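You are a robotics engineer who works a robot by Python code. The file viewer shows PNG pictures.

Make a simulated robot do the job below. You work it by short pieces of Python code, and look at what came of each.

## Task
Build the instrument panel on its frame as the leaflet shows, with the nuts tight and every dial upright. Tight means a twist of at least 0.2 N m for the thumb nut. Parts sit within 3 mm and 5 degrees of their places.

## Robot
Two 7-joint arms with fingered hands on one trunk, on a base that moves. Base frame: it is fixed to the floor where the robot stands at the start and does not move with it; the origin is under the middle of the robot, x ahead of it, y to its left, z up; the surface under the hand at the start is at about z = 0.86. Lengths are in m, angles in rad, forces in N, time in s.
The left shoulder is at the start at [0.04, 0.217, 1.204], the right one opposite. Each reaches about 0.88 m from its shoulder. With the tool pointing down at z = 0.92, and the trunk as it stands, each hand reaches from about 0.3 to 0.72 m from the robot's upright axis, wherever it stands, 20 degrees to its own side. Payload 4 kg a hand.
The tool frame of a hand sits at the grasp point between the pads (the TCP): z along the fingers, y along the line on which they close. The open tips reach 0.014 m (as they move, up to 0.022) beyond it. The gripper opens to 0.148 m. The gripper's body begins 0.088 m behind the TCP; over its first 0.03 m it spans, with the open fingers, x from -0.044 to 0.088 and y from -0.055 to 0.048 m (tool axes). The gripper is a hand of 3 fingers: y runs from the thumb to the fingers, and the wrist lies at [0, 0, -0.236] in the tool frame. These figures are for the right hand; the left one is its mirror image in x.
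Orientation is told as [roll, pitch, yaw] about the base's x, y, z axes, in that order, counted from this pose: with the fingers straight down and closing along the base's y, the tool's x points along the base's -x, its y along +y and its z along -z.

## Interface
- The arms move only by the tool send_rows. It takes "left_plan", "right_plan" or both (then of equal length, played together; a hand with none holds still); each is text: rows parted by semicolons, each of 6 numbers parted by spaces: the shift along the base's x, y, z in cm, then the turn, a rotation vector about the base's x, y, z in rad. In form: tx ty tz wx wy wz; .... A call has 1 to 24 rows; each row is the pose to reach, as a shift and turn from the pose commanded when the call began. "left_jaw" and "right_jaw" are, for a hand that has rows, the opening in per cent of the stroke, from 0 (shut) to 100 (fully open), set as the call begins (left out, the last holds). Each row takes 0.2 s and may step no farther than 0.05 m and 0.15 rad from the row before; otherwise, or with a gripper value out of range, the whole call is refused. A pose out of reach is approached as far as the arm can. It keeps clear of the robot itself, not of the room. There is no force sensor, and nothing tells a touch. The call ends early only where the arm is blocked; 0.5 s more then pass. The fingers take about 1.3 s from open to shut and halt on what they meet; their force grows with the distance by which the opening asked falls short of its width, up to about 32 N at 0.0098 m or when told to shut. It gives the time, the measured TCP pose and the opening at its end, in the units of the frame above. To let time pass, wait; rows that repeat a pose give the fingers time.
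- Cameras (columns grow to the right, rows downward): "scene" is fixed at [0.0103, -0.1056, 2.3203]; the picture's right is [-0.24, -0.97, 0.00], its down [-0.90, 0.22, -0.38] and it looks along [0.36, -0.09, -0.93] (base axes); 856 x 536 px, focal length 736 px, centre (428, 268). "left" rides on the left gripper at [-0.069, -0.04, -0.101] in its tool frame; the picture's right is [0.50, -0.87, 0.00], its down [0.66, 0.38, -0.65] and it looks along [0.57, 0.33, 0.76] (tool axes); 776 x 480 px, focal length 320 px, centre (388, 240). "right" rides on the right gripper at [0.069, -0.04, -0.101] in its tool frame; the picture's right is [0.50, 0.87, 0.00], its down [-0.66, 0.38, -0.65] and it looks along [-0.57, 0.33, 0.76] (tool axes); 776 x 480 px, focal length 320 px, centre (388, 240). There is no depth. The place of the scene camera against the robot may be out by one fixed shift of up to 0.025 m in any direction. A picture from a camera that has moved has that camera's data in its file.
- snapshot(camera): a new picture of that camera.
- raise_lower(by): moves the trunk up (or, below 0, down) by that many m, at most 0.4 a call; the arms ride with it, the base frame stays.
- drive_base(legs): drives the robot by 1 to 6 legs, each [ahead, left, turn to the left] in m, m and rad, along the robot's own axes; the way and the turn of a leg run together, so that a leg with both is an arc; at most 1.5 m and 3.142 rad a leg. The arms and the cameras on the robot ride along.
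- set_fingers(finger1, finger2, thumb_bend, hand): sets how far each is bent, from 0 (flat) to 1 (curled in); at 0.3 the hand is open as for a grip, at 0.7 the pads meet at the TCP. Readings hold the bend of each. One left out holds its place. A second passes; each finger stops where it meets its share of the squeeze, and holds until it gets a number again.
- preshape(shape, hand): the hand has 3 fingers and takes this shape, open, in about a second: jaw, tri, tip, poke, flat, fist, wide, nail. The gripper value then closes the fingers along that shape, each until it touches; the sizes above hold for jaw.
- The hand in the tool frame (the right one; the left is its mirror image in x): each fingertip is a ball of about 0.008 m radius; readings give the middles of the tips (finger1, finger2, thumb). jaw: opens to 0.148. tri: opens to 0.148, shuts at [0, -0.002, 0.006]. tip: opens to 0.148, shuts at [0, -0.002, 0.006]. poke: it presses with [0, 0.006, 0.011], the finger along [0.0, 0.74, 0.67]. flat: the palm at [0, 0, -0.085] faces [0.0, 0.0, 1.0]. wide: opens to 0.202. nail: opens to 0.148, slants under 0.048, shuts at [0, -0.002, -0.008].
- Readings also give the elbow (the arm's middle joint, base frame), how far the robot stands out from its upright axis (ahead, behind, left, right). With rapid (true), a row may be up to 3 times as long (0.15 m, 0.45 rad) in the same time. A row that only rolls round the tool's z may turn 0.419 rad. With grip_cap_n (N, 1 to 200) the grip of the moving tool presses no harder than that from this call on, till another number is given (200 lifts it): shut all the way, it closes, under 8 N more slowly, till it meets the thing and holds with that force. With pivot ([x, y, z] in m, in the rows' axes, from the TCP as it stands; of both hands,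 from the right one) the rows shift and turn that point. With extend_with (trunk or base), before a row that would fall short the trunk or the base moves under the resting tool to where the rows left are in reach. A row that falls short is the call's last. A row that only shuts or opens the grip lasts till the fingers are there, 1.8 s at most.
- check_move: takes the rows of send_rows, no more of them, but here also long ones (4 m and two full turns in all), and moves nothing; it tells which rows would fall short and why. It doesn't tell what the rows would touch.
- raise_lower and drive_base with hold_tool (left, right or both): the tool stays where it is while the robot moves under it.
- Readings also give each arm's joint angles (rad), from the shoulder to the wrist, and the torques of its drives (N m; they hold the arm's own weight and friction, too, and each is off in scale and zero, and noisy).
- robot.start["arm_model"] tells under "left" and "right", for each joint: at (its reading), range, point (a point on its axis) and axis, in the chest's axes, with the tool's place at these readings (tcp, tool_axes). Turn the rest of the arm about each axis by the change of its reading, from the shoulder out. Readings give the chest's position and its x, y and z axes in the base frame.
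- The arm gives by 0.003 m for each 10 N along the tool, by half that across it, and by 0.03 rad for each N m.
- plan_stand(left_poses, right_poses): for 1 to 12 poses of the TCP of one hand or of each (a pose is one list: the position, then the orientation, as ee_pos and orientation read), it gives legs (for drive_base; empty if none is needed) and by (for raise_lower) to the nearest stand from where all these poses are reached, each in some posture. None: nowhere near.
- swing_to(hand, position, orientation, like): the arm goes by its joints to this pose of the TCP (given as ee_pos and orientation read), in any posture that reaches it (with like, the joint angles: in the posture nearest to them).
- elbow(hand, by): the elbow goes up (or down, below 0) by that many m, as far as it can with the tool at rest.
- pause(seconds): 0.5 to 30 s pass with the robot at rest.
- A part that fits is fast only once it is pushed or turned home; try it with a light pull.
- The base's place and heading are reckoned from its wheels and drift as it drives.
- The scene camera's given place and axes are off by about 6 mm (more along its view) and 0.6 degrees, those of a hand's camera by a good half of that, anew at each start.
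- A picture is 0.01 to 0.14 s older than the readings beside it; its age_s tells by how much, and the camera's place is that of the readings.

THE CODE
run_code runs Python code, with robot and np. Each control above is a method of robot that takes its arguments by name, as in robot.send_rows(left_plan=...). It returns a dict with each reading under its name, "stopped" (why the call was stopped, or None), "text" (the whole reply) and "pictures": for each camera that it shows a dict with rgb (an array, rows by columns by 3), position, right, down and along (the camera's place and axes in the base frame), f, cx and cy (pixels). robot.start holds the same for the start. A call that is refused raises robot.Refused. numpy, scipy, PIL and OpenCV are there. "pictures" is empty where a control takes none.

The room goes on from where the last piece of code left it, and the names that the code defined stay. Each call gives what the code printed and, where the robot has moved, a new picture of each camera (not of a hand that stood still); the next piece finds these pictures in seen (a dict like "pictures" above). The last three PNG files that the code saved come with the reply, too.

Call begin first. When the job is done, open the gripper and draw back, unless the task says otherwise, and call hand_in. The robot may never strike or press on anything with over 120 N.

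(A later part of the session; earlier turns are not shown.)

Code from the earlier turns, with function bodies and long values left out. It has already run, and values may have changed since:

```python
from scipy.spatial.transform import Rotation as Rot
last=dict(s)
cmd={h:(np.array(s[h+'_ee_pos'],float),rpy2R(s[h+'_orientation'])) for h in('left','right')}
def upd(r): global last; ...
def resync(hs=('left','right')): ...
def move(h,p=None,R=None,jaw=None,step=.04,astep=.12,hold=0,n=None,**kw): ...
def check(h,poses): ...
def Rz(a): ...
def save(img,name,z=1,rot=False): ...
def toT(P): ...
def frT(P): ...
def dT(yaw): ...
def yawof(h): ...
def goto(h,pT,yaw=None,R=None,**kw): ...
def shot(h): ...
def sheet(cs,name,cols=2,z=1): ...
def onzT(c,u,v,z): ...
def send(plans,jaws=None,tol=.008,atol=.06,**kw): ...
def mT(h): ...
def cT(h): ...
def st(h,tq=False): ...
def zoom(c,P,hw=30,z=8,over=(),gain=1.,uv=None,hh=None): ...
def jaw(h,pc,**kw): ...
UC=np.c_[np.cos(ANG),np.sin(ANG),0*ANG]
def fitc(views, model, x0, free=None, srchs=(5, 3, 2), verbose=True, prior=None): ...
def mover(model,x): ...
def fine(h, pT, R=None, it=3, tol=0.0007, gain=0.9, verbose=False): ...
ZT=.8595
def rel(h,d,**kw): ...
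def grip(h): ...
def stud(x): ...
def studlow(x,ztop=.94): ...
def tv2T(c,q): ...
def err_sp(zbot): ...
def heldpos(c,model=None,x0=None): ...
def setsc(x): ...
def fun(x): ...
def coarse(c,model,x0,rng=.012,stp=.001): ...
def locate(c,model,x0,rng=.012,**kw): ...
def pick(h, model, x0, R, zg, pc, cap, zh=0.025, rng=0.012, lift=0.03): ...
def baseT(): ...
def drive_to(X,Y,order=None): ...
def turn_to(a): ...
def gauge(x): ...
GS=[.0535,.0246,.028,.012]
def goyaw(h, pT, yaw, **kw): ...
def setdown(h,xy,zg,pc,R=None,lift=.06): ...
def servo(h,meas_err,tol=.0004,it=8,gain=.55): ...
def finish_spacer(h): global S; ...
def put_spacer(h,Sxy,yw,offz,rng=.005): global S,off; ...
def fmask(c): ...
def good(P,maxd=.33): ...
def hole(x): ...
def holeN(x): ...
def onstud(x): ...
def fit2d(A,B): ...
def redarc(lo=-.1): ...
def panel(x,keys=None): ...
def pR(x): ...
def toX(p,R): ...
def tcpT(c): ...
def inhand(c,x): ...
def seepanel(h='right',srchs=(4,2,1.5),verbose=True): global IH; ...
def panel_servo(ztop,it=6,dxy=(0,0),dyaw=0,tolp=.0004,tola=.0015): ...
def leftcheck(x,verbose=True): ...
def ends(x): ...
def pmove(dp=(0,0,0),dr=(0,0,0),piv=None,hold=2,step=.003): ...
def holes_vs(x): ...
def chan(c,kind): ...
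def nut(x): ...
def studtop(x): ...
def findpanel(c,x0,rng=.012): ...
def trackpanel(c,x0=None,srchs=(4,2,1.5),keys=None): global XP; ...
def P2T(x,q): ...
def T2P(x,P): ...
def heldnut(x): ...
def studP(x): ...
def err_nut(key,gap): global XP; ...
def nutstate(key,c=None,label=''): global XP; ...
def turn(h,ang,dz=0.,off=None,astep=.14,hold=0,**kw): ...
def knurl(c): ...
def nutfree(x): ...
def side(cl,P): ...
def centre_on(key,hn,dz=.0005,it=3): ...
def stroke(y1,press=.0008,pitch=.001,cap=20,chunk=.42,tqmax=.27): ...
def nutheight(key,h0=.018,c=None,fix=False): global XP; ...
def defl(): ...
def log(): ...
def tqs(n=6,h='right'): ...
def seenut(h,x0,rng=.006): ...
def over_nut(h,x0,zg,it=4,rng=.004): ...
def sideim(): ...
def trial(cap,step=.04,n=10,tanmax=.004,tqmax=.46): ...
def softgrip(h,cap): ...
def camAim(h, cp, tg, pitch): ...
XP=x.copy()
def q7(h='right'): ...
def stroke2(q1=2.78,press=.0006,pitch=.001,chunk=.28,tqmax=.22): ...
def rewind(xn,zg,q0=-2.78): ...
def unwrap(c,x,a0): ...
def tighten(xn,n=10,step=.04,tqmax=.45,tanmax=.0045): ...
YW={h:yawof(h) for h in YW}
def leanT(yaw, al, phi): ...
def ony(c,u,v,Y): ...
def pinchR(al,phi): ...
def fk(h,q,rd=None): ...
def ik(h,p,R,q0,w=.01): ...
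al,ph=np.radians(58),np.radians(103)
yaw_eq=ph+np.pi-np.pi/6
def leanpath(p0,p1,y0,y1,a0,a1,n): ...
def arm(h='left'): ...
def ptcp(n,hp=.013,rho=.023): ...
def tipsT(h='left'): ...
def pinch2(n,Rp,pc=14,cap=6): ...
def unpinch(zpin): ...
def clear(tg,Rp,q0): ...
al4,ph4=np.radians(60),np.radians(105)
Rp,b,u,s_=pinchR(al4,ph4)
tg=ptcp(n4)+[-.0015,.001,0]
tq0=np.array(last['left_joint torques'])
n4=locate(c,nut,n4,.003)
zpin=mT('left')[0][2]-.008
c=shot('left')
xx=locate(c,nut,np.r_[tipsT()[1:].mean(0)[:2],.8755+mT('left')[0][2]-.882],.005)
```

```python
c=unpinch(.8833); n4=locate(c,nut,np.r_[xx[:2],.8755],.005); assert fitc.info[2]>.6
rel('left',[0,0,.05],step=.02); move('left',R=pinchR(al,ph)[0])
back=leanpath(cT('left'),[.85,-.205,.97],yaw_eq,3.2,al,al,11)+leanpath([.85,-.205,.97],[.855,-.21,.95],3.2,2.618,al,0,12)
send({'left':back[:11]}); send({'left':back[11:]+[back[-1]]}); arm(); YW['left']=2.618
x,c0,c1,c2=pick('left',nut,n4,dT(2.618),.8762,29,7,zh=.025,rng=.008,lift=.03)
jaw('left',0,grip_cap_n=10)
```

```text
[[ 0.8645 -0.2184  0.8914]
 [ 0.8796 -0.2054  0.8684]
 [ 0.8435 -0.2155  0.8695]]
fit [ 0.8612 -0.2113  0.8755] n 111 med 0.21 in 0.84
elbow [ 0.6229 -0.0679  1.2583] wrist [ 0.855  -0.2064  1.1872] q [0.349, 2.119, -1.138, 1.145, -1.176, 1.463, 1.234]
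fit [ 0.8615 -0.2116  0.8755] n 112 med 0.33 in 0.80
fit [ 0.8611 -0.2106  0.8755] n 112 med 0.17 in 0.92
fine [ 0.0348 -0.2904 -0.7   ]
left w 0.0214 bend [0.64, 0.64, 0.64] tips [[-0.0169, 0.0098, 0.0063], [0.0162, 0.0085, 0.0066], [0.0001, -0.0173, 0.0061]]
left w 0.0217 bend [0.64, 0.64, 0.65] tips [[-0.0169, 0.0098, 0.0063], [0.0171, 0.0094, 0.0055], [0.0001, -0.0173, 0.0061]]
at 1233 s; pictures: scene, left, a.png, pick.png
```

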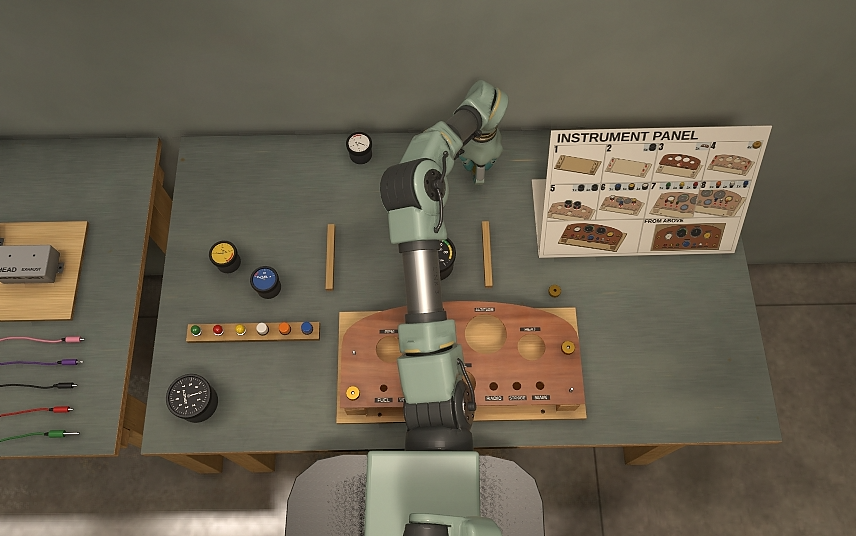

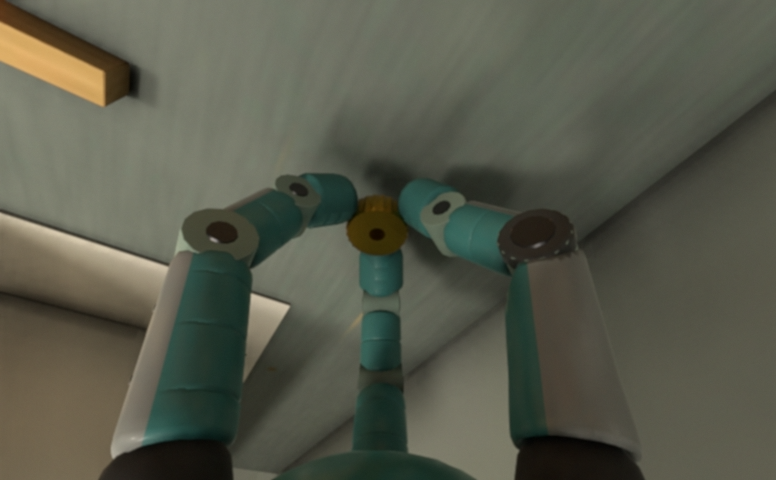

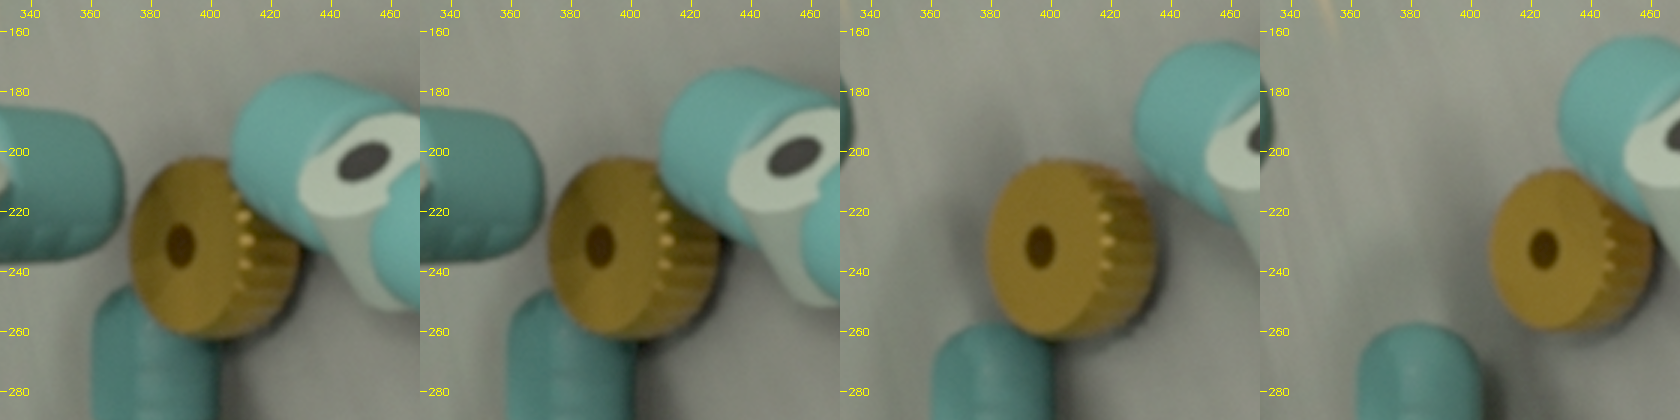

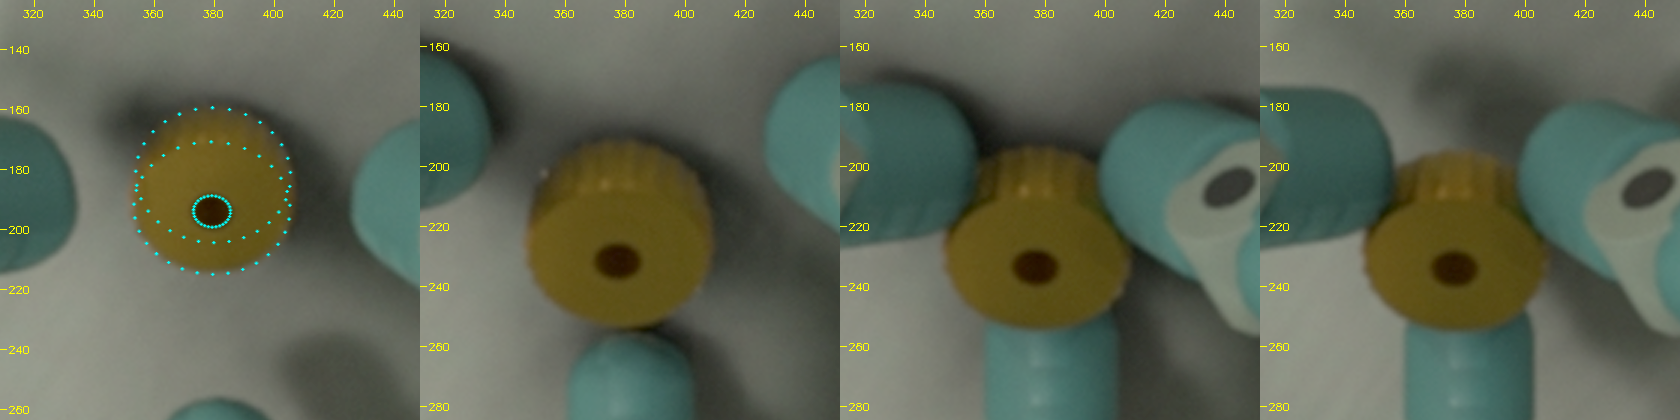

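```python
goyaw('left',[.78,-.19,.97],2.5,step=.03); goyaw('left',[.60,-.25,.97],2.1,step=.03); goyaw('left',[.58,-.287,.94],2.1,step=.03,hold=1)
setdown('left',(.58,-.287),.8759,29,dT(2.1),lift=.09)
goyaw('left',[.70,-.19,1.0],2.6,step=.04,jaw=54)
upd(robot.raise_lower(by=.07)); resync(['left','right']); print(last['stands out'])
drive_to(.079,.16); resync(['left','right']); YW['left']=yawof('left'); YW['right']=yawof('right'); st('left'); arm()
```

```text
left T [ 0.5817 -0.2895  0.8908] yaw 2.101 err mm [ 2.6 -4.2  7.8] mrad [-10. -10.  -4.] w 0.0185 q [0.433, 2.19, -0.88, 2.26, -1.618, 1.124, 2.033]
clock: 1240.0
left_ee_pos: [0.5017, -0.4129, 0.8908]
left_orientation: [0.0, 0.007, 1.874]
left_width: 0.0185
left_shape: jaw
left_bend: [0.7, 0.69, 0.66]
left_fingertips: [[-0.0093, 0.0041, 0.0026], [0.0117, 0.0056, 0.0038], [0.0004, -0.0108, 0.0026]]
left_joint angles: [0.433, 2.19, -0.88, 2.26, -
Traceback (most recent call last):
  File "code41", line 13, in setdown
    tg=np.array([xy[0],xy[1],zg+.012]); move(h,frT(tg),R,step=.015,hold=1); fine(h,tg,R,it=2,tol=.001)
                                                                            ~~~~^^^^^^^^^^^^^^^^^^^^^^
  File "code23", line 9, in fine
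    move(h,cmd[h][0]+gain*e,Rot.from_rotvec(gain*er).as_matrix()@cmd[h][1],hold=1)
    ~~~~^^^^^^^^^^^^^^^^^^^^^^^^^^^^^^^^^^^^^^^^^^^^^^^^^^^^^^^^^^^^^^^^^^^^^^^^^^
  File "code3", line 37, in move
    return send({h:ps},{h:jaw},**kw)
  File "code18", line 21, in send
    print(r['text'][:300]); resync(list(plans)); raise Short()
                                                 ^^^^^^^^^^^^^
Short
at 1240 s; pictures: scene, left
```

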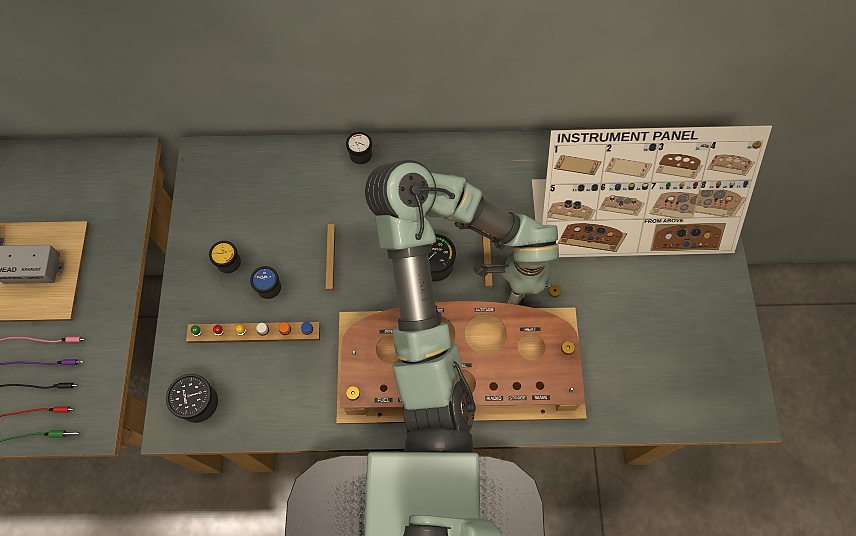

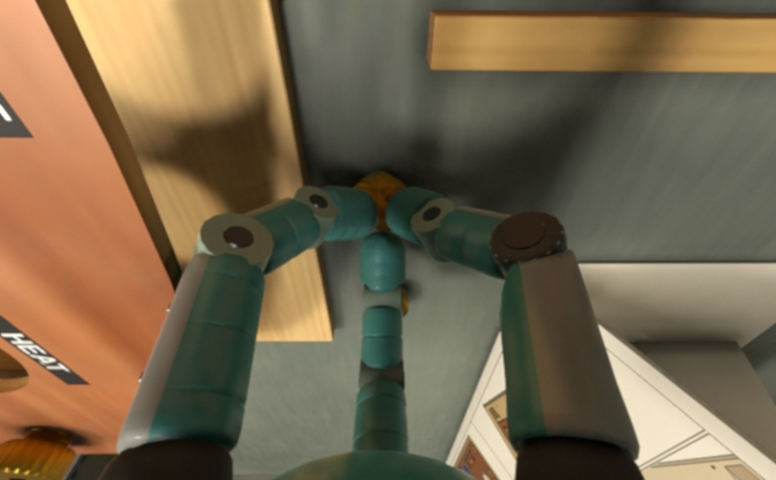

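```python
c0=shot('left')
rel('left',[0,0,.03],step=.006,hold=1); jaw('left',30); resync(['left']); c=shot('left'); st('left')
sheet([zoom(c0,None,70,5,uv=(382,200),gain=1.5),zoom(c,None,70,5,uv=(382,170),gain=1.5)],'a.png',2)
```

```text
left T [ 0.5773 -0.2861  0.9132] yaw 2.102 err mm [-4.4  3.4 -7.6] mrad [ 9. 10.  1.] w 0.0001 q [0.449, 2.234, -0.84, 2.258, -1.552, 1.18, 1.97]
clock: 1241.7
left_ee_pos: [0.4982, -0.4086, 0.9132]
left_orientation: [0.004, -0.006, 1.875]
left_width: 0.0001
left_shape: jaw
left_bend: [0.69, 0.69, 0.7]
left_fingertips: [[-0.0071, 0.0035, 0.0066], [0.0071, 0.0038, 0.0072], [-0.0003, -0.0069, 0.0071]]
left_joint angles: [0.449, 2.234, -0.84, 2.
Traceback (most recent call last):
  File "code148", line 2, in <module>
    rel('left',[0,0,.03],step=.006,hold=1); jaw('left',30); resync(['left']); c=shot('left'); st('left')
    ~~~^^^^^^^^^^^^^^^^^^^^^^^^^^^^^^^^^^^
  File "code24", line 2, in rel
    def rel(h,d,**kw): return move(h,cmd[h][0]+frT(d),**kw)
                              ~~~~^^^^^^^^^^^^^^^^^^^^^^^^^
  File "code3", line 37, in move
    return send({h:ps},{h:jaw},**kw)
  File "code18", line 21, in send
    print(r['text'][:300]); resync(list(plans)); raise Short()
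                                                 ^^^^^^^^^^^^^
Short
at 1242 s; pictures: scene, left
```

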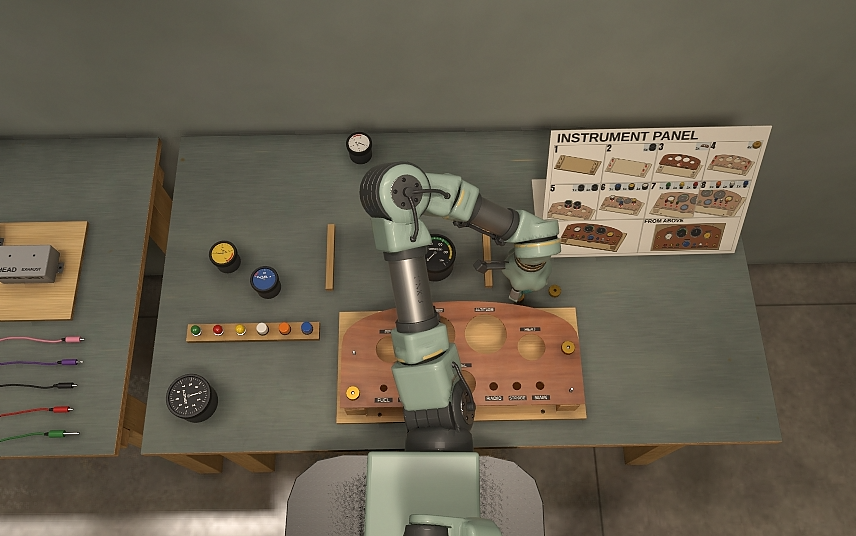

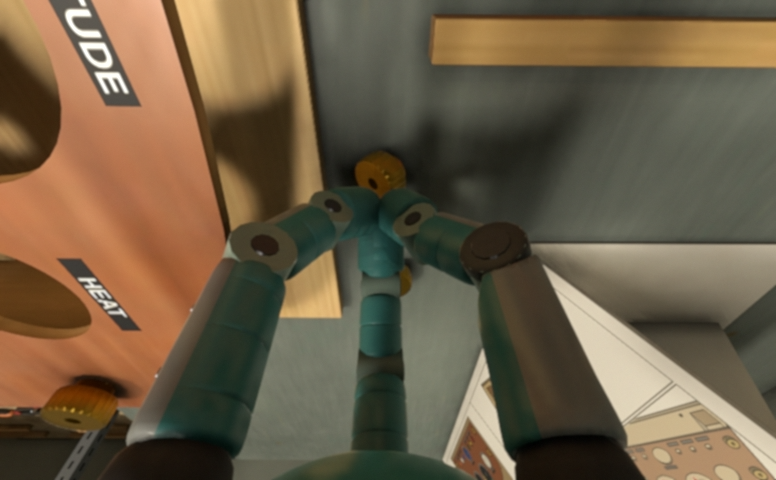

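```python
resync(['left']); jaw('left',36); rel('left',[0,0,.005],hold=1); cI=shot('left'); st('left')
save(zoom(cI,None,45,10,uv=(382,170),gain=1.5),'a.png')
```

```text
left T [ 0.5823 -0.2885  0.9192] yaw 2.097 err mm [ 5.  -2.4  6. ] mrad [ 7. 22. -5.] w 0.0513 q [0.452, 2.234, -0.831, 2.224, -1.511, 1.208, 1.909]
clock: 1243.1
left_ee_pos: [0.5025, -0.4121, 0.9192]
left_orientation: [0.019, -0.023, 1.87]
left_width: 0.0513
left_shape: jaw
left_bend: [0.59, 0.56, 0.56]
left_fingertips: [[-0.0262, 0.012, 0.005], [0.0294, 0.0174, 0.0062], [0.0008, -0.0355, 0.0063]]
left_joint angles: [0.452, 2.234, -0.831, 2.22
Traceback (most recent call last):
  File "code149", line 1, in <module>
    resync(['left']); jaw('left',36); rel('left',[0,0,.005],hold=1); cI=shot('left'); st('left')
                      ~~~^^^^^^^^^^^
  File "code20", line 7, in jaw
    def jaw(h,pc,**kw): return move(h,jaw=pc,**kw)
                               ~~~~^^^^^^^^^^^^^^^
  File "code3", line 37, in move
    return send({h:ps},{h:jaw},**kw)
  File "code18", line 21, in send
    print(r['text'][:300]); resync(list(plans)); raise Short()
                                                 ^^^^^^^^^^^^^
Short
at 1243 s; pictures: scene, left
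```

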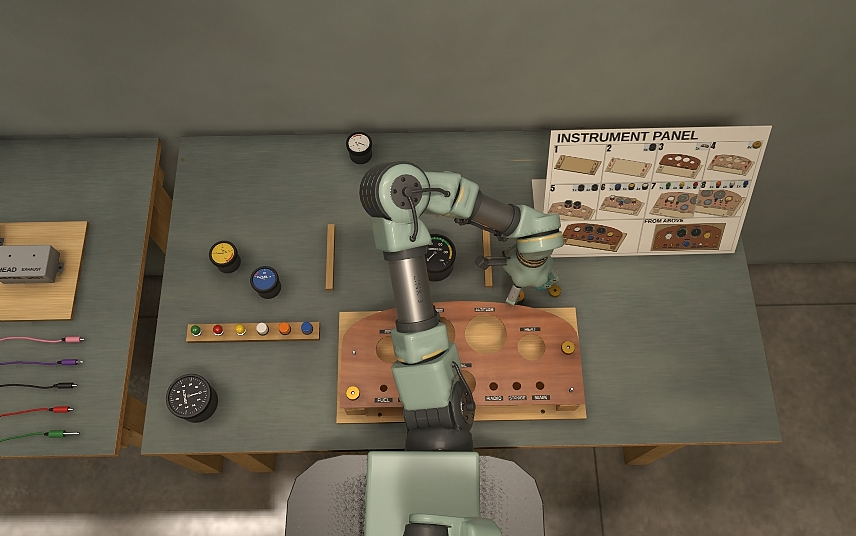

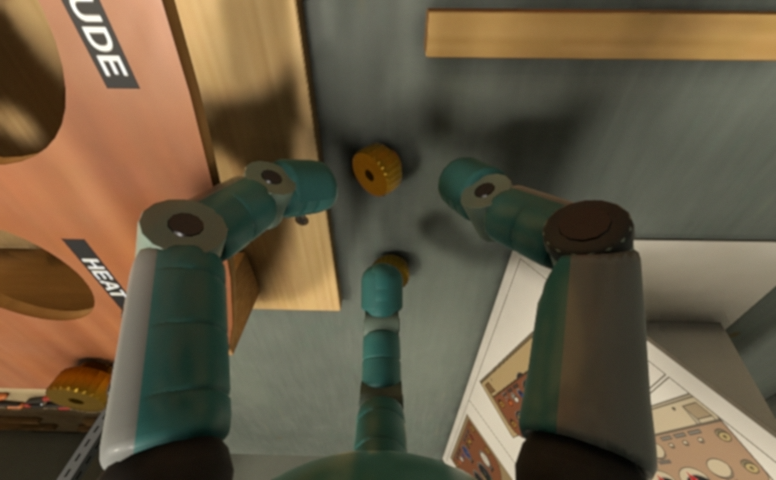

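```python
send({'left':[(cmd['left'][0]+frT([.008,-.003,.004])*k,cmd['left'][1]) for k in (1,2,2)]},tol=.02)
resync(['left']); st('left'); print(last['left_fingertips'])
goto('left',[.595,-.29,.945],yaw=2.1,step=.01,hold=2); st('left'); cI=shot('left')
save(zoom(cI,None,45,10,uv=(360,150),gain=1.5),'a.png')
```

```text
left T [ 0.5939 -0.2922  0.9226] yaw 2.100 err mm [0. 0. 0.] mrad [0. 0. 0.] w 0.0527 q [0.442, 2.234, -0.827, 2.185, -1.515, 1.215, 1.881]
[[-0.03, 0.0181, 0.0059], [0.0294, 0.0174, 0.0062], [0.0008, -0.0355, 0.0063]]
left T [ 0.596  -0.2911  0.944 ] yaw 2.102 err mm [ 1.  -1.1 -1. ] mrad [ 1. -2.  2.] w 0.0527 q [0.454, 2.279, -0.796, 2.18, -1.478, 1.257, 1.836]
at 1245 s; pictures: scene, left, a.png
```

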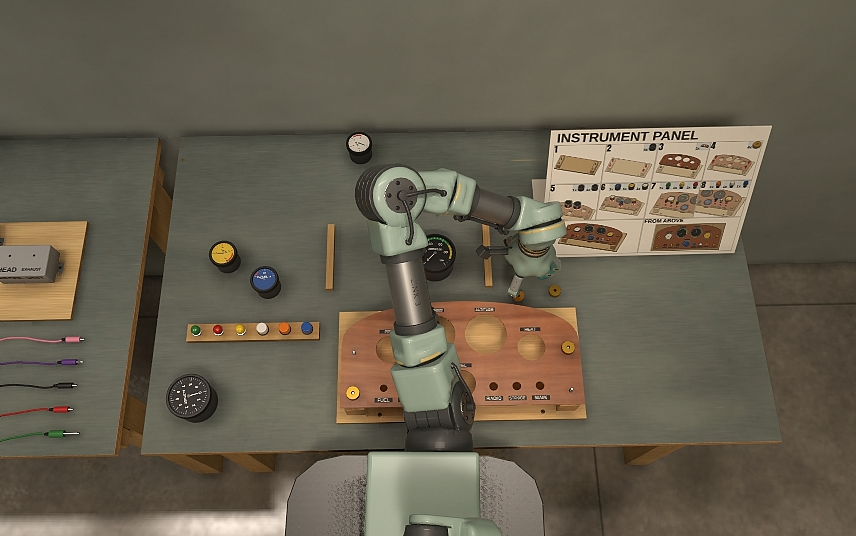

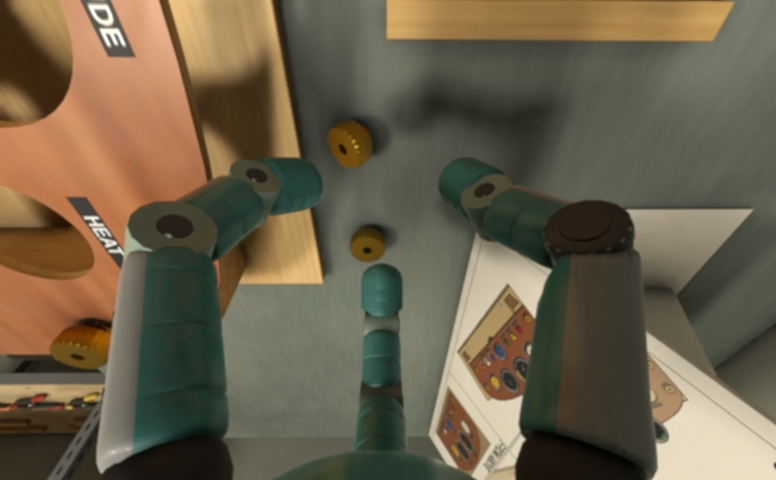

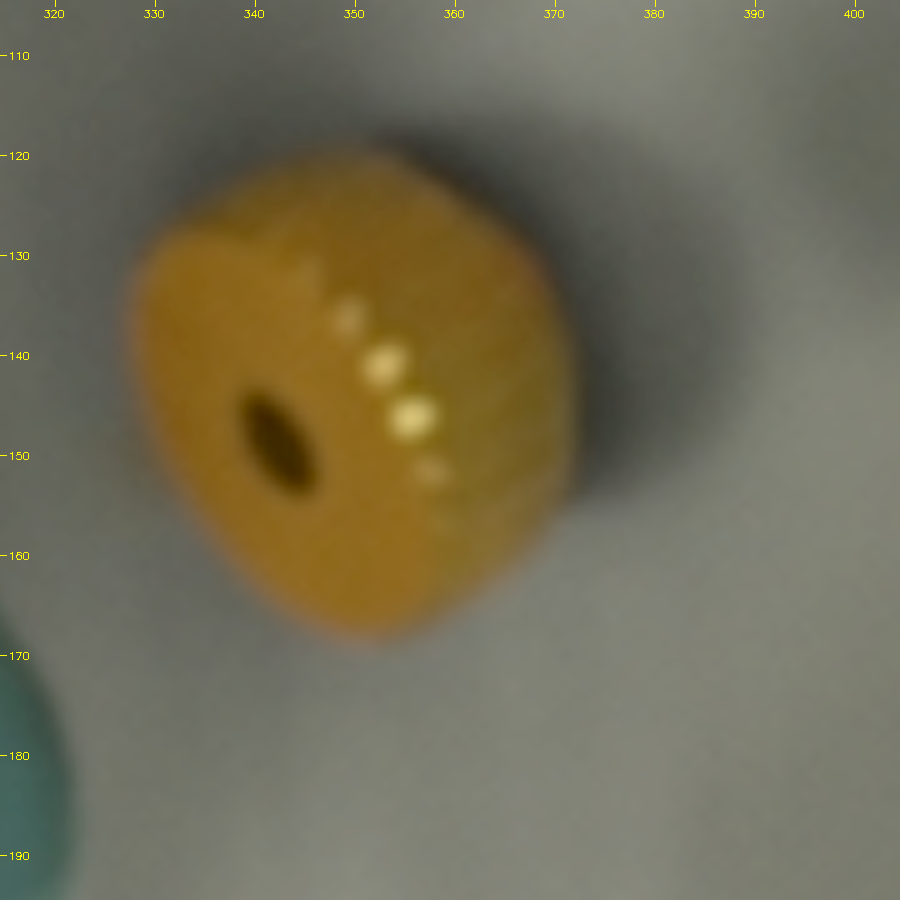

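```python
def tnut(x):
    Rm=Rz(x[3])@Rot.from_rotvec([0,x[4],0]).as_matrix(); c=np.array(x[:3]); n=Rm[:,2]
    return [(c,.0122,'rgb',0,'all',Rm),(c,.003,'g',1,'all',Rm),(c-.0105*n,.0127,'rgb',0,'all',Rm)]
c0=onzT(cI,342.5,148.7,ZT+.0165); print(c0)
xt=fitc([cI],lambda x:tnut(x)[:2],np.r_[c0,np.radians(200),.75],free=[0,1,3,4],srchs=(4,3,2)); print(np.degrees(xt[3:]))
def ring(m): return np.asarray(m[0])+(UC@m[5].T)*m[1]
XP=findpanel(cI,XP,.012) if False else XP
pe=[onzT(cI,u_,v_,.9412) for u_,v_ in[(161,0),(183,75),(205,160)]]; print(pe)
save(zoom(cI,None,45,10,[ring(m) for m in tnut(xt)],uv=(360,150),gain=1.5),'a.png')
```

```text
[ 0.5738 -0.287   0.876 ]
fit [ 0.5737 -0.2872  0.876   3.3522  0.7612] n 120 med 0.31 in 0.88
[192.0651  43.6116]
[array([ 0.5387, -0.2161,  0.9412]), array([ 0.5372, -0.2341,  0.9412]), array([ 0.5339, -0.2616,  0.9412])]
at 1245 s; pictures: a.png
```

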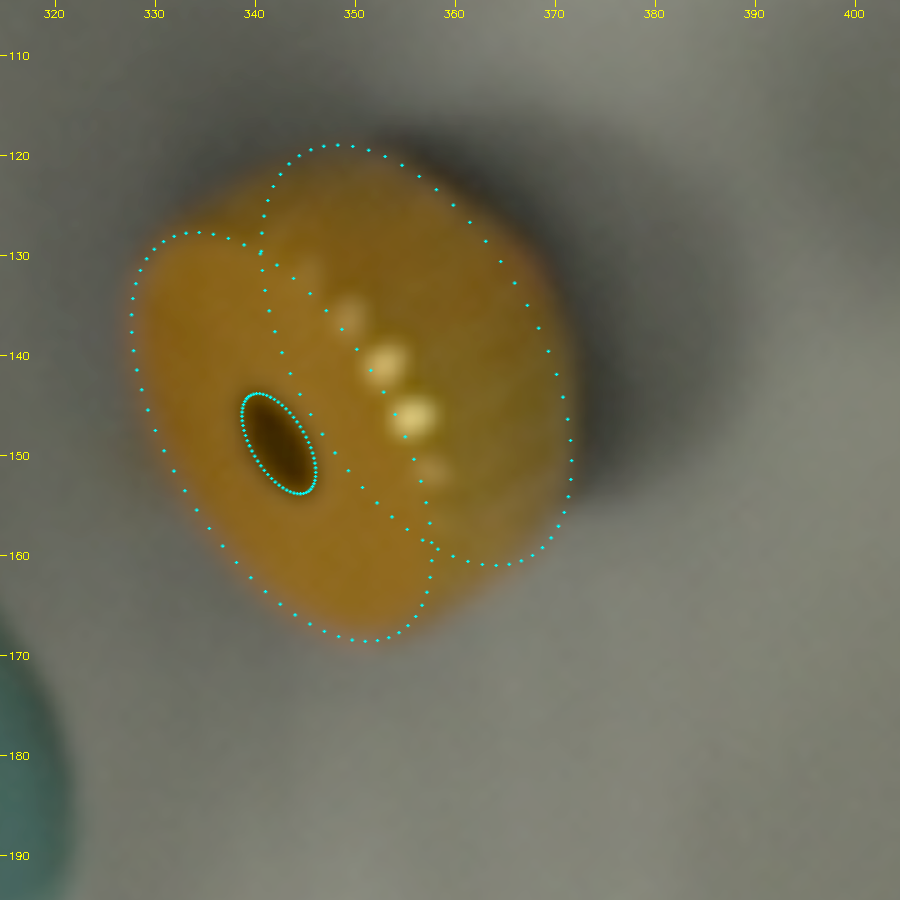

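```python
dd=np.array([np.cos(xt[3]),np.sin(xt[3]),0]); rim=xt[:3]-.0122*np.cos(xt[4])*dd+[0,0,.0122*np.sin(xt[4])]; print(rim)
Rn=leanT(xt[3]-np.pi+np.pi/2,np.radians(28),xt[3]-np.pi)
RTn=np.array([toT(Rn[:,i]) for i in range(3)]).T
def nt(sd,z=ZT+.028): return np.r_[(rim+sd*dd)[:2],z]-RTn@[0,-.0075,.0065]
print(nt(.014),check('left',[(frT(nt(.0,.93)),Rn),(frT(nt(.014)),Rn),(frT(nt(-.003)),Rn)]).split('\n')[0])
jaw('left',2,grip_cap_n=5); move('left',frT(nt(.0,.935)),Rn,step=.01,hold=1); YW['left']=xt[3]-np.pi/2
move('left',frT(nt(.013,.905)),step=.006,hold=1); fine('left',nt(.013,.905),Rn,it=2); st('left'); print(tipsT())
rel('left',nt(.014)-mT('left')[0],step=.004,hold=2); st('left'); print(tipsT())
c=shot('left'); save(zoom(c,xt[:3],70,5,[ring(m) for m in tnut(xt)],gain=1.5),'a.png')
```

```text
[ 0.5823 -0.2853  0.8844]
[ 0.5651 -0.289   0.8968] every row is in reach
left T [ 0.5661 -0.2878  0.9129] yaw 1.778 err mm [ 1.3  0.6 -2.1] mrad [ 2. -3.  3.] w 0.0032 q [0.738, 2.133, -1.127, 1.983, -1.141, 1.347, 1.084]
[[ 0.5579 -0.2811  0.9099]
 [ 0.5606 -0.2982  0.9106]
 [ 0.5714 -0.2868  0.9041]]
left T [ 0.5649 -0.2904  0.8988] yaw 1.780 err mm [ 1.1 -0.8 -0.1] mrad [ 2. -3.  5.] w 0.0032 q [0.759, 2.103, -1.169, 1.986, -1.162, 1.311, 1.107]
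[[ 0.5567 -0.2836  0.8958]
 [ 0.5595 -0.3007  0.8965]
 [ 0.5702 -0.2893  0.89  ]]
at 1254 s; pictures: scene, left, a.png
```

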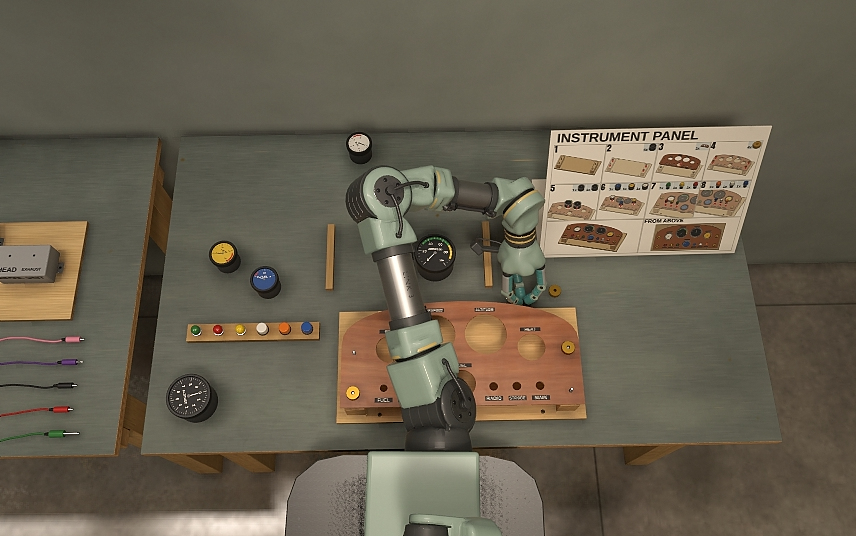

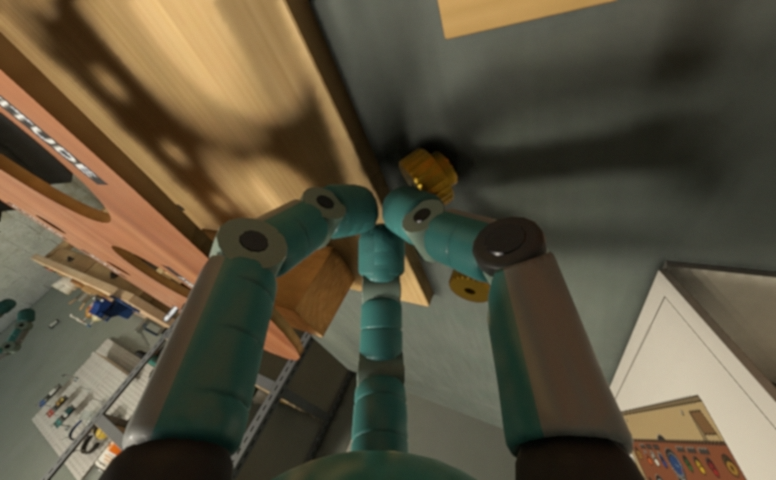

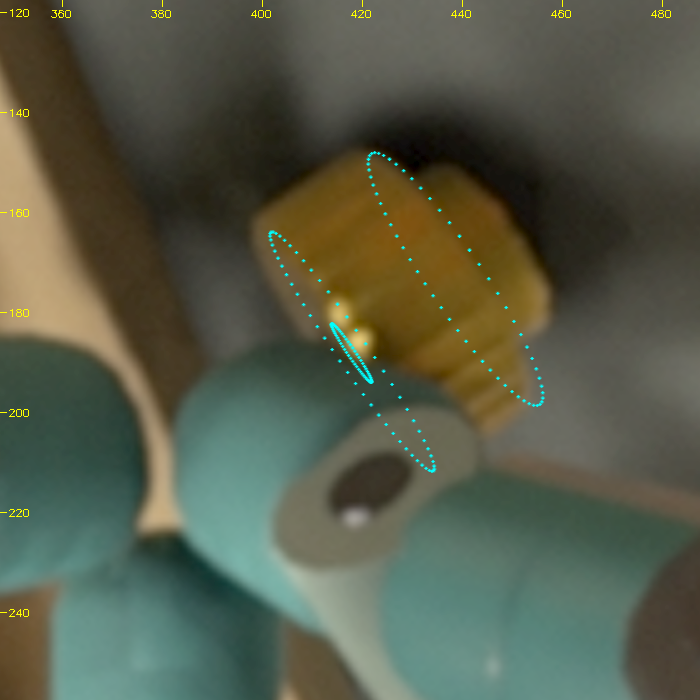

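```python
ims=[]
rel('left',[0,.0008,-.002],hold=1)
for k in range(5):
    rel('left',-dd*.003,step=.0015,hold=1); c=shot('left'); ims.append(zoom(c,[.582,-.285,.868],55,3,gain=1.5)); print(tipsT()[2])
sheet(ims,'a.png',5)
```

```text
[ 0.5722 -0.2861  0.8884]
[ 0.5764 -0.2861  0.8861]
[ 0.5789 -0.2859  0.8871]
[ 0.5823 -0.2859  0.8872]
[ 0.5868 -0.2851  0.8861]
at 1259 s; pictures: scene, left, a.png
```

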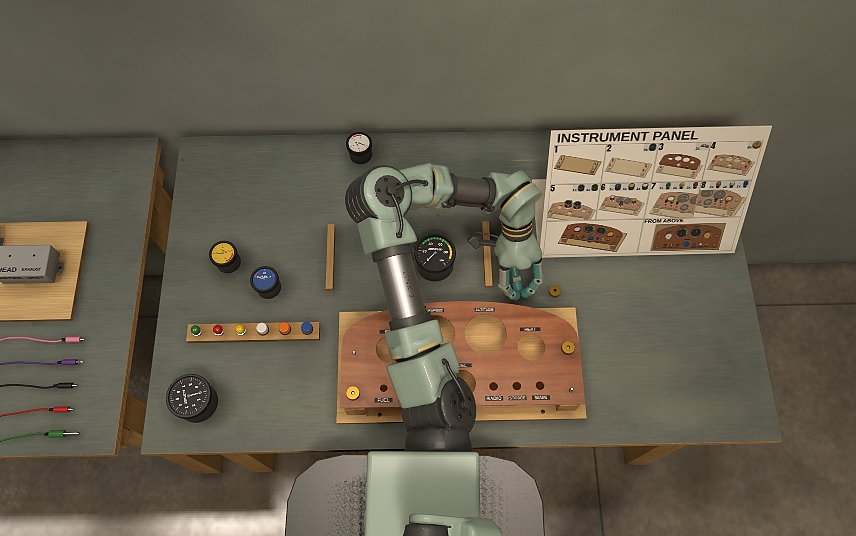

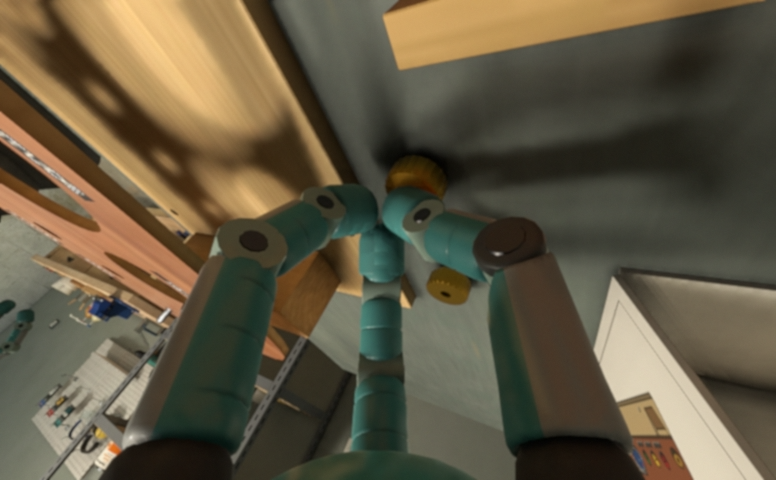

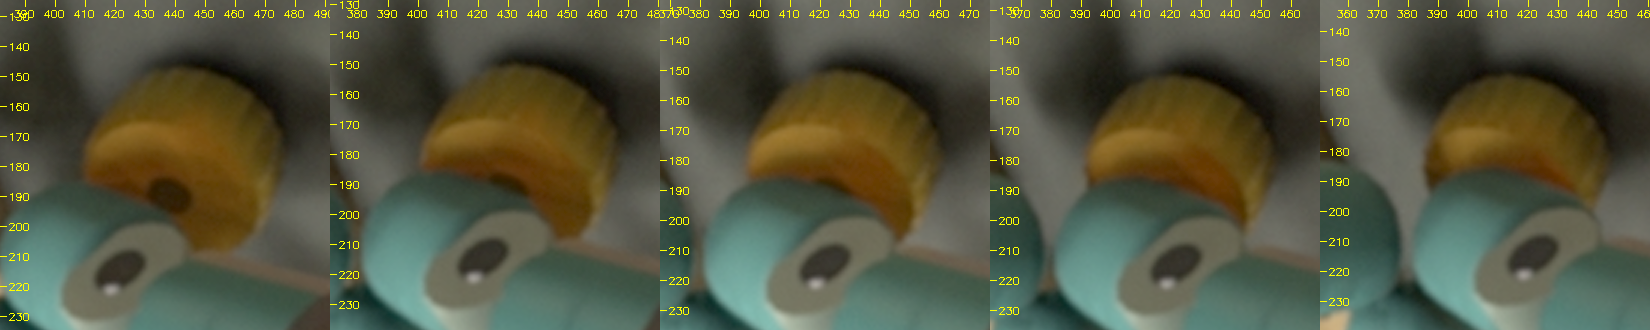

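```python
rel('left',[.015,0,.06],step=.012); goto('left',[.605,-.28,.98],yaw=2.1,jaw=40,hold=2); YW['left']=2.1
c=shot('left'); n4=locate(c,nut,[.586,-.2845,.8755],.008); n2=locate(c,nut,[.585,-.36,.8755],.008)
save(zoom(c,n4,70,5,mover(nut,n4)+mover(nut,n2),gain=1.5),'a.png')
goyaw('left',[.70,-.19,1.0],2.6,step=.04,jaw=54)
upd(robot.raise_lower(by=.07)); resync(['left','right']); print(last['stands out'])
drive_to(.079,.16); resync(['left','right']); YW['left']=yawof('left'); YW['right']=yawof('right'); st('left'); arm()
```

```text
fit [ 0.5851 -0.2827  0.8755] n 112 med 0.39 in 0.69
fit [ 0.5837 -0.3624  0.8755] n 111 med 0.44 in 0.57
[0.434, 0.276, 0.683, 0.557]
base [0.112, 0.1416, -1.816] T [0.0773 0.1632] -91.04913559575749
left T [0.7021 0.0352 1.0687] yaw 2.607 err mm [0. 0. 0.] mrad [0. 0. 0.] w 0.0785 q [0.614, 2.463, -1.096, 1.874, -1.344, 1.403, 1.693]
elbow [0.5468 0.2573 1.3929] wrist [0.6987 0.0398 1.3052] q [0.614, 2.463, -1.096, 1.874, -1.344, 1.403, 1.693]
at 1267 s; pictures: scene, right, left, a.png
```

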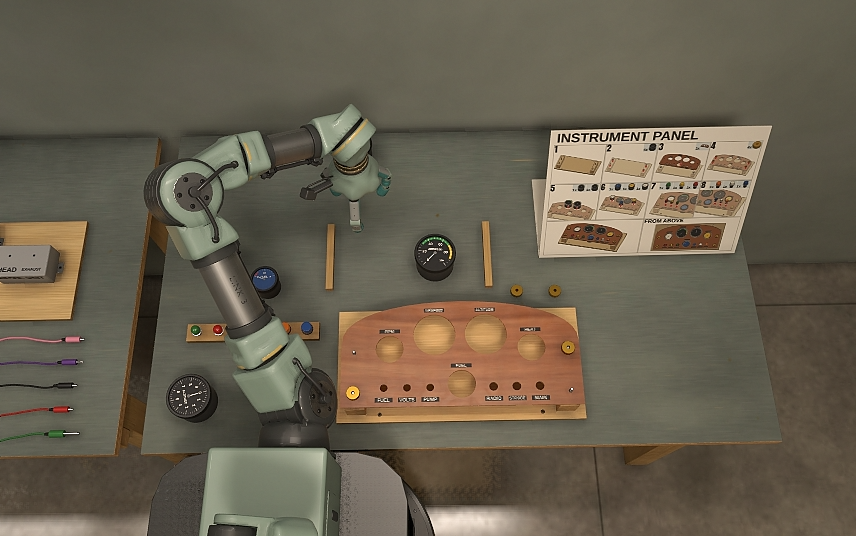

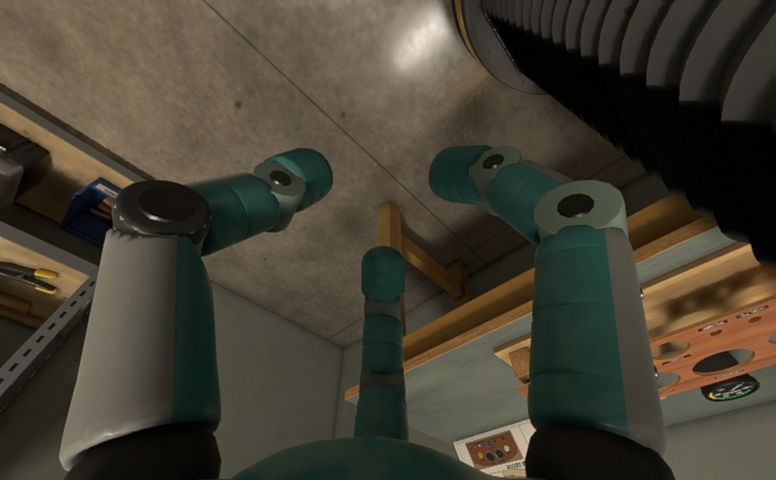

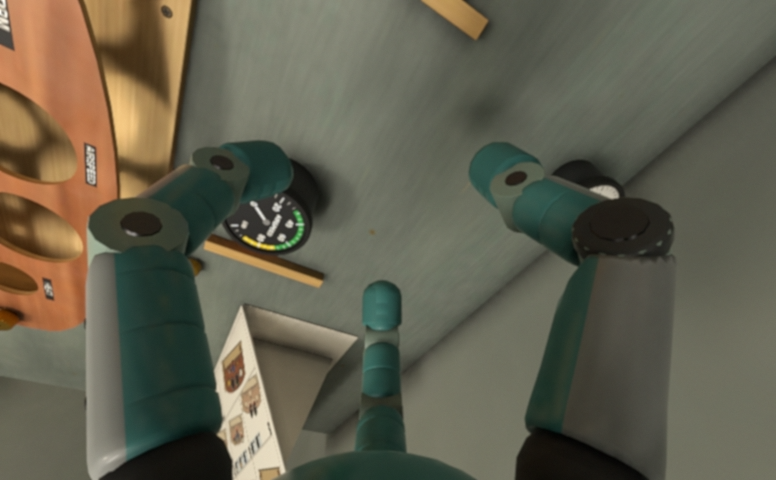

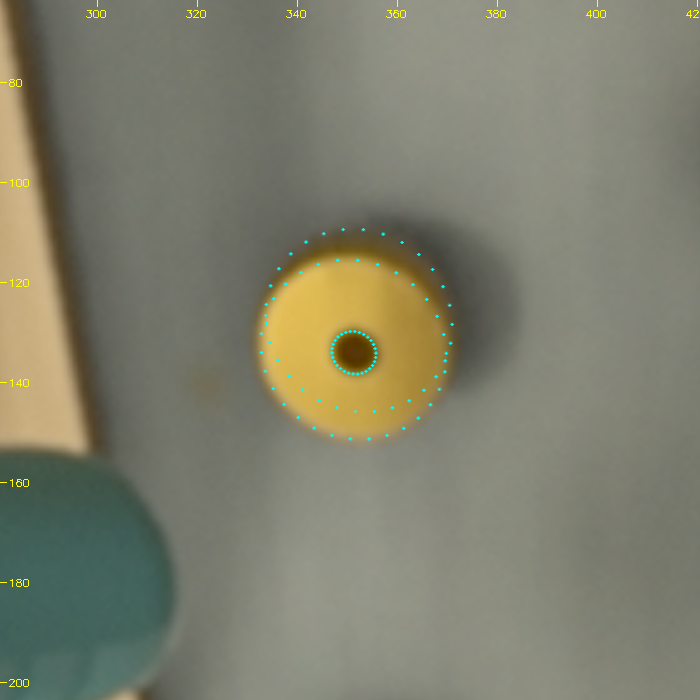

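```python
R=leanT(2.618,.02,np.pi)
print(check('left',[(frT([.90,.049,.96]),R),(frT([.917,.049,.9135]),R)]).split('\n')[0])
move('left',frT([.895,.049,.965]),R,hold=2); YW['left']=2.618; c=shot('left')
xw=locate(c,gauge,[.917,.049,ZT]+list(GS),.015)
save(zoom(c,xw[:3]+[0,0,.04],80,5,mover(gauge,xw),gain=1.3),'a.png')
```

```text
every row is in reach
fit [0.9297 0.0539 0.8595 0.0535 0.0246 0.028  0.012 ] n 70 med 0.44 in 0.77
at 1269 s; pictures: scene, right, left, a.png
```

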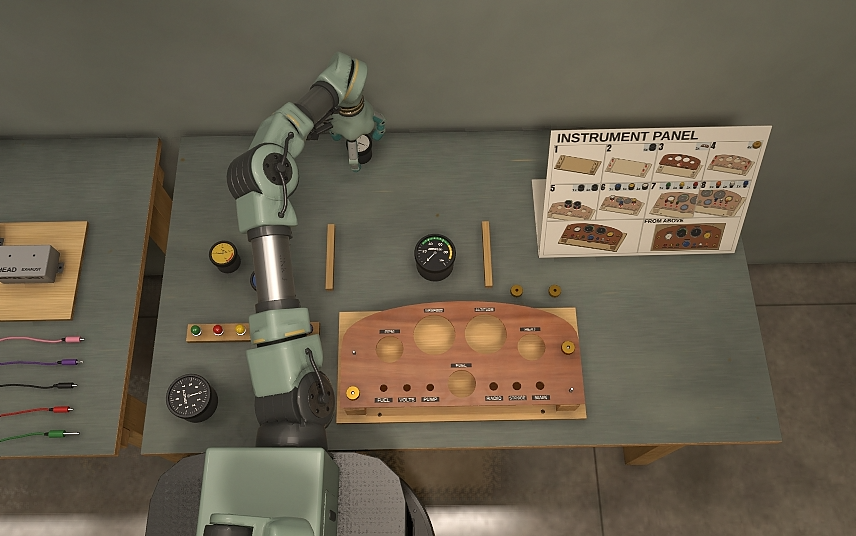

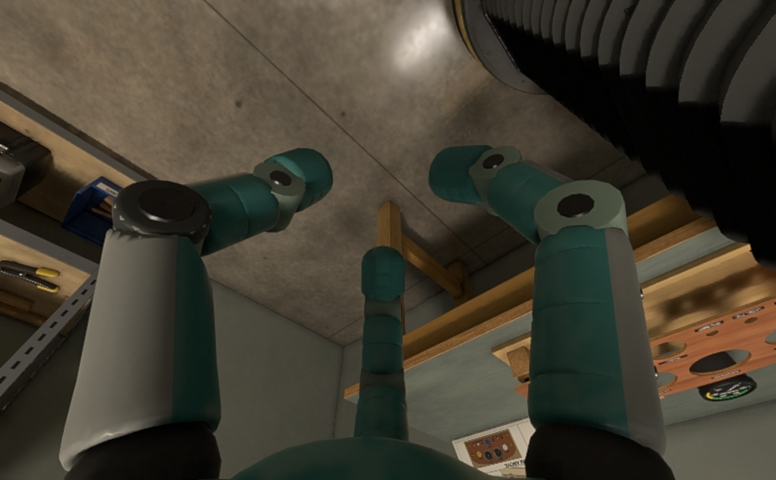

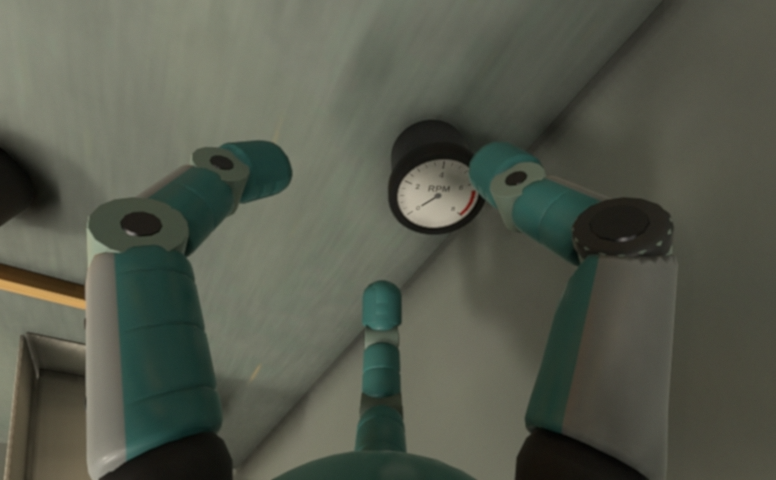

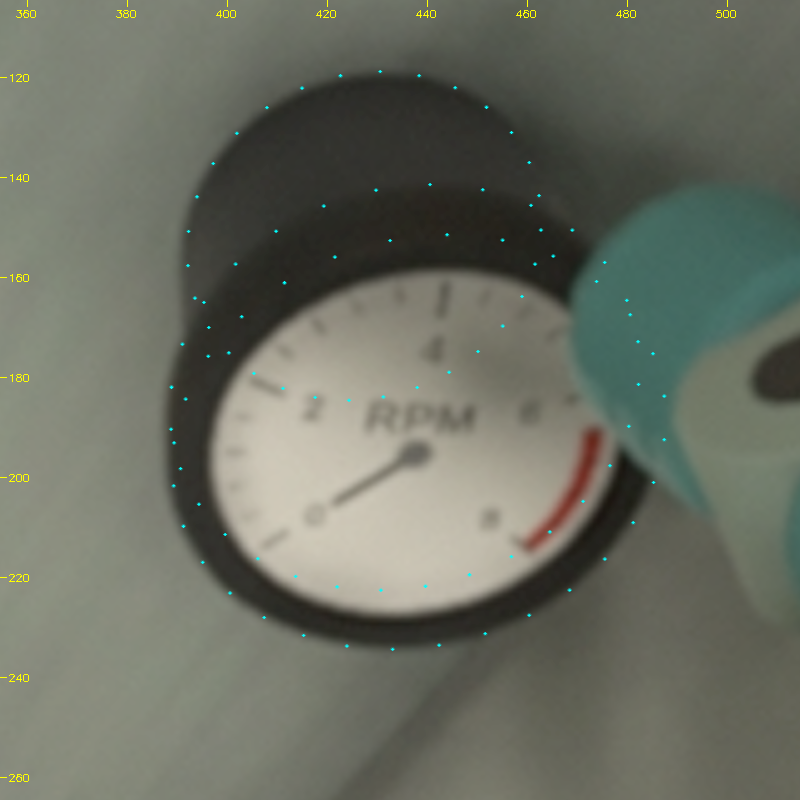

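```python
print(onzT(c,667,0,ZT),onzT(c,300,400,ZT))
R=leanT(2.618,.10,np.pi)
x,c0,c1,c2=pick('left',gauge,xw,R,.9125,52,15,zh=.028,rng=.005,lift=.015)
R1=leanT(.56,.10,np.pi+.56-2.618)
Rm_=leanT(1.6,.10,np.pi+1.6-2.618)
print(check('left',[(frT([.83,.04,.935]),R),(frT([.75,.035,.935]),Rm_),(frT([.67,.03,.935]),R1),(frT([.67,.03,.9125]),R1)]).split('\n')[0])
```

```text
[0.9891 0.1885 0.8595] [ 0.9937 -0.3728  0.8595]
fit [0.9297 0.0539 0.8595 0.0535 0.0246 0.028  0.012 ] n 70 med 0.43 in 0.84
fit [0.929  0.0537 0.8595 0.0535 0.0246 0.028  0.012 ] n 72 med 0.57 in 0.60
fine [-0.3436  0.0684  0.6   ]
left w 0.0524 bend [0.55, 0.56, 0.56] tips [[-0.0314, 0.0184, 0.006], [0.0283, 0.0171, 0.0055], [-0.0006, -0.0332, 0.0048]]
left w 0.0524 bend [0.55, 0.56, 0.56] tips [[-0.0314, 0.0184, 0.006], [0.0283, 0.0171, 0.0055], [-0.0006, -0.0332, 0.0048]]
every row is in reach
at 1275 s; pictures: scene, left, pick.png
```

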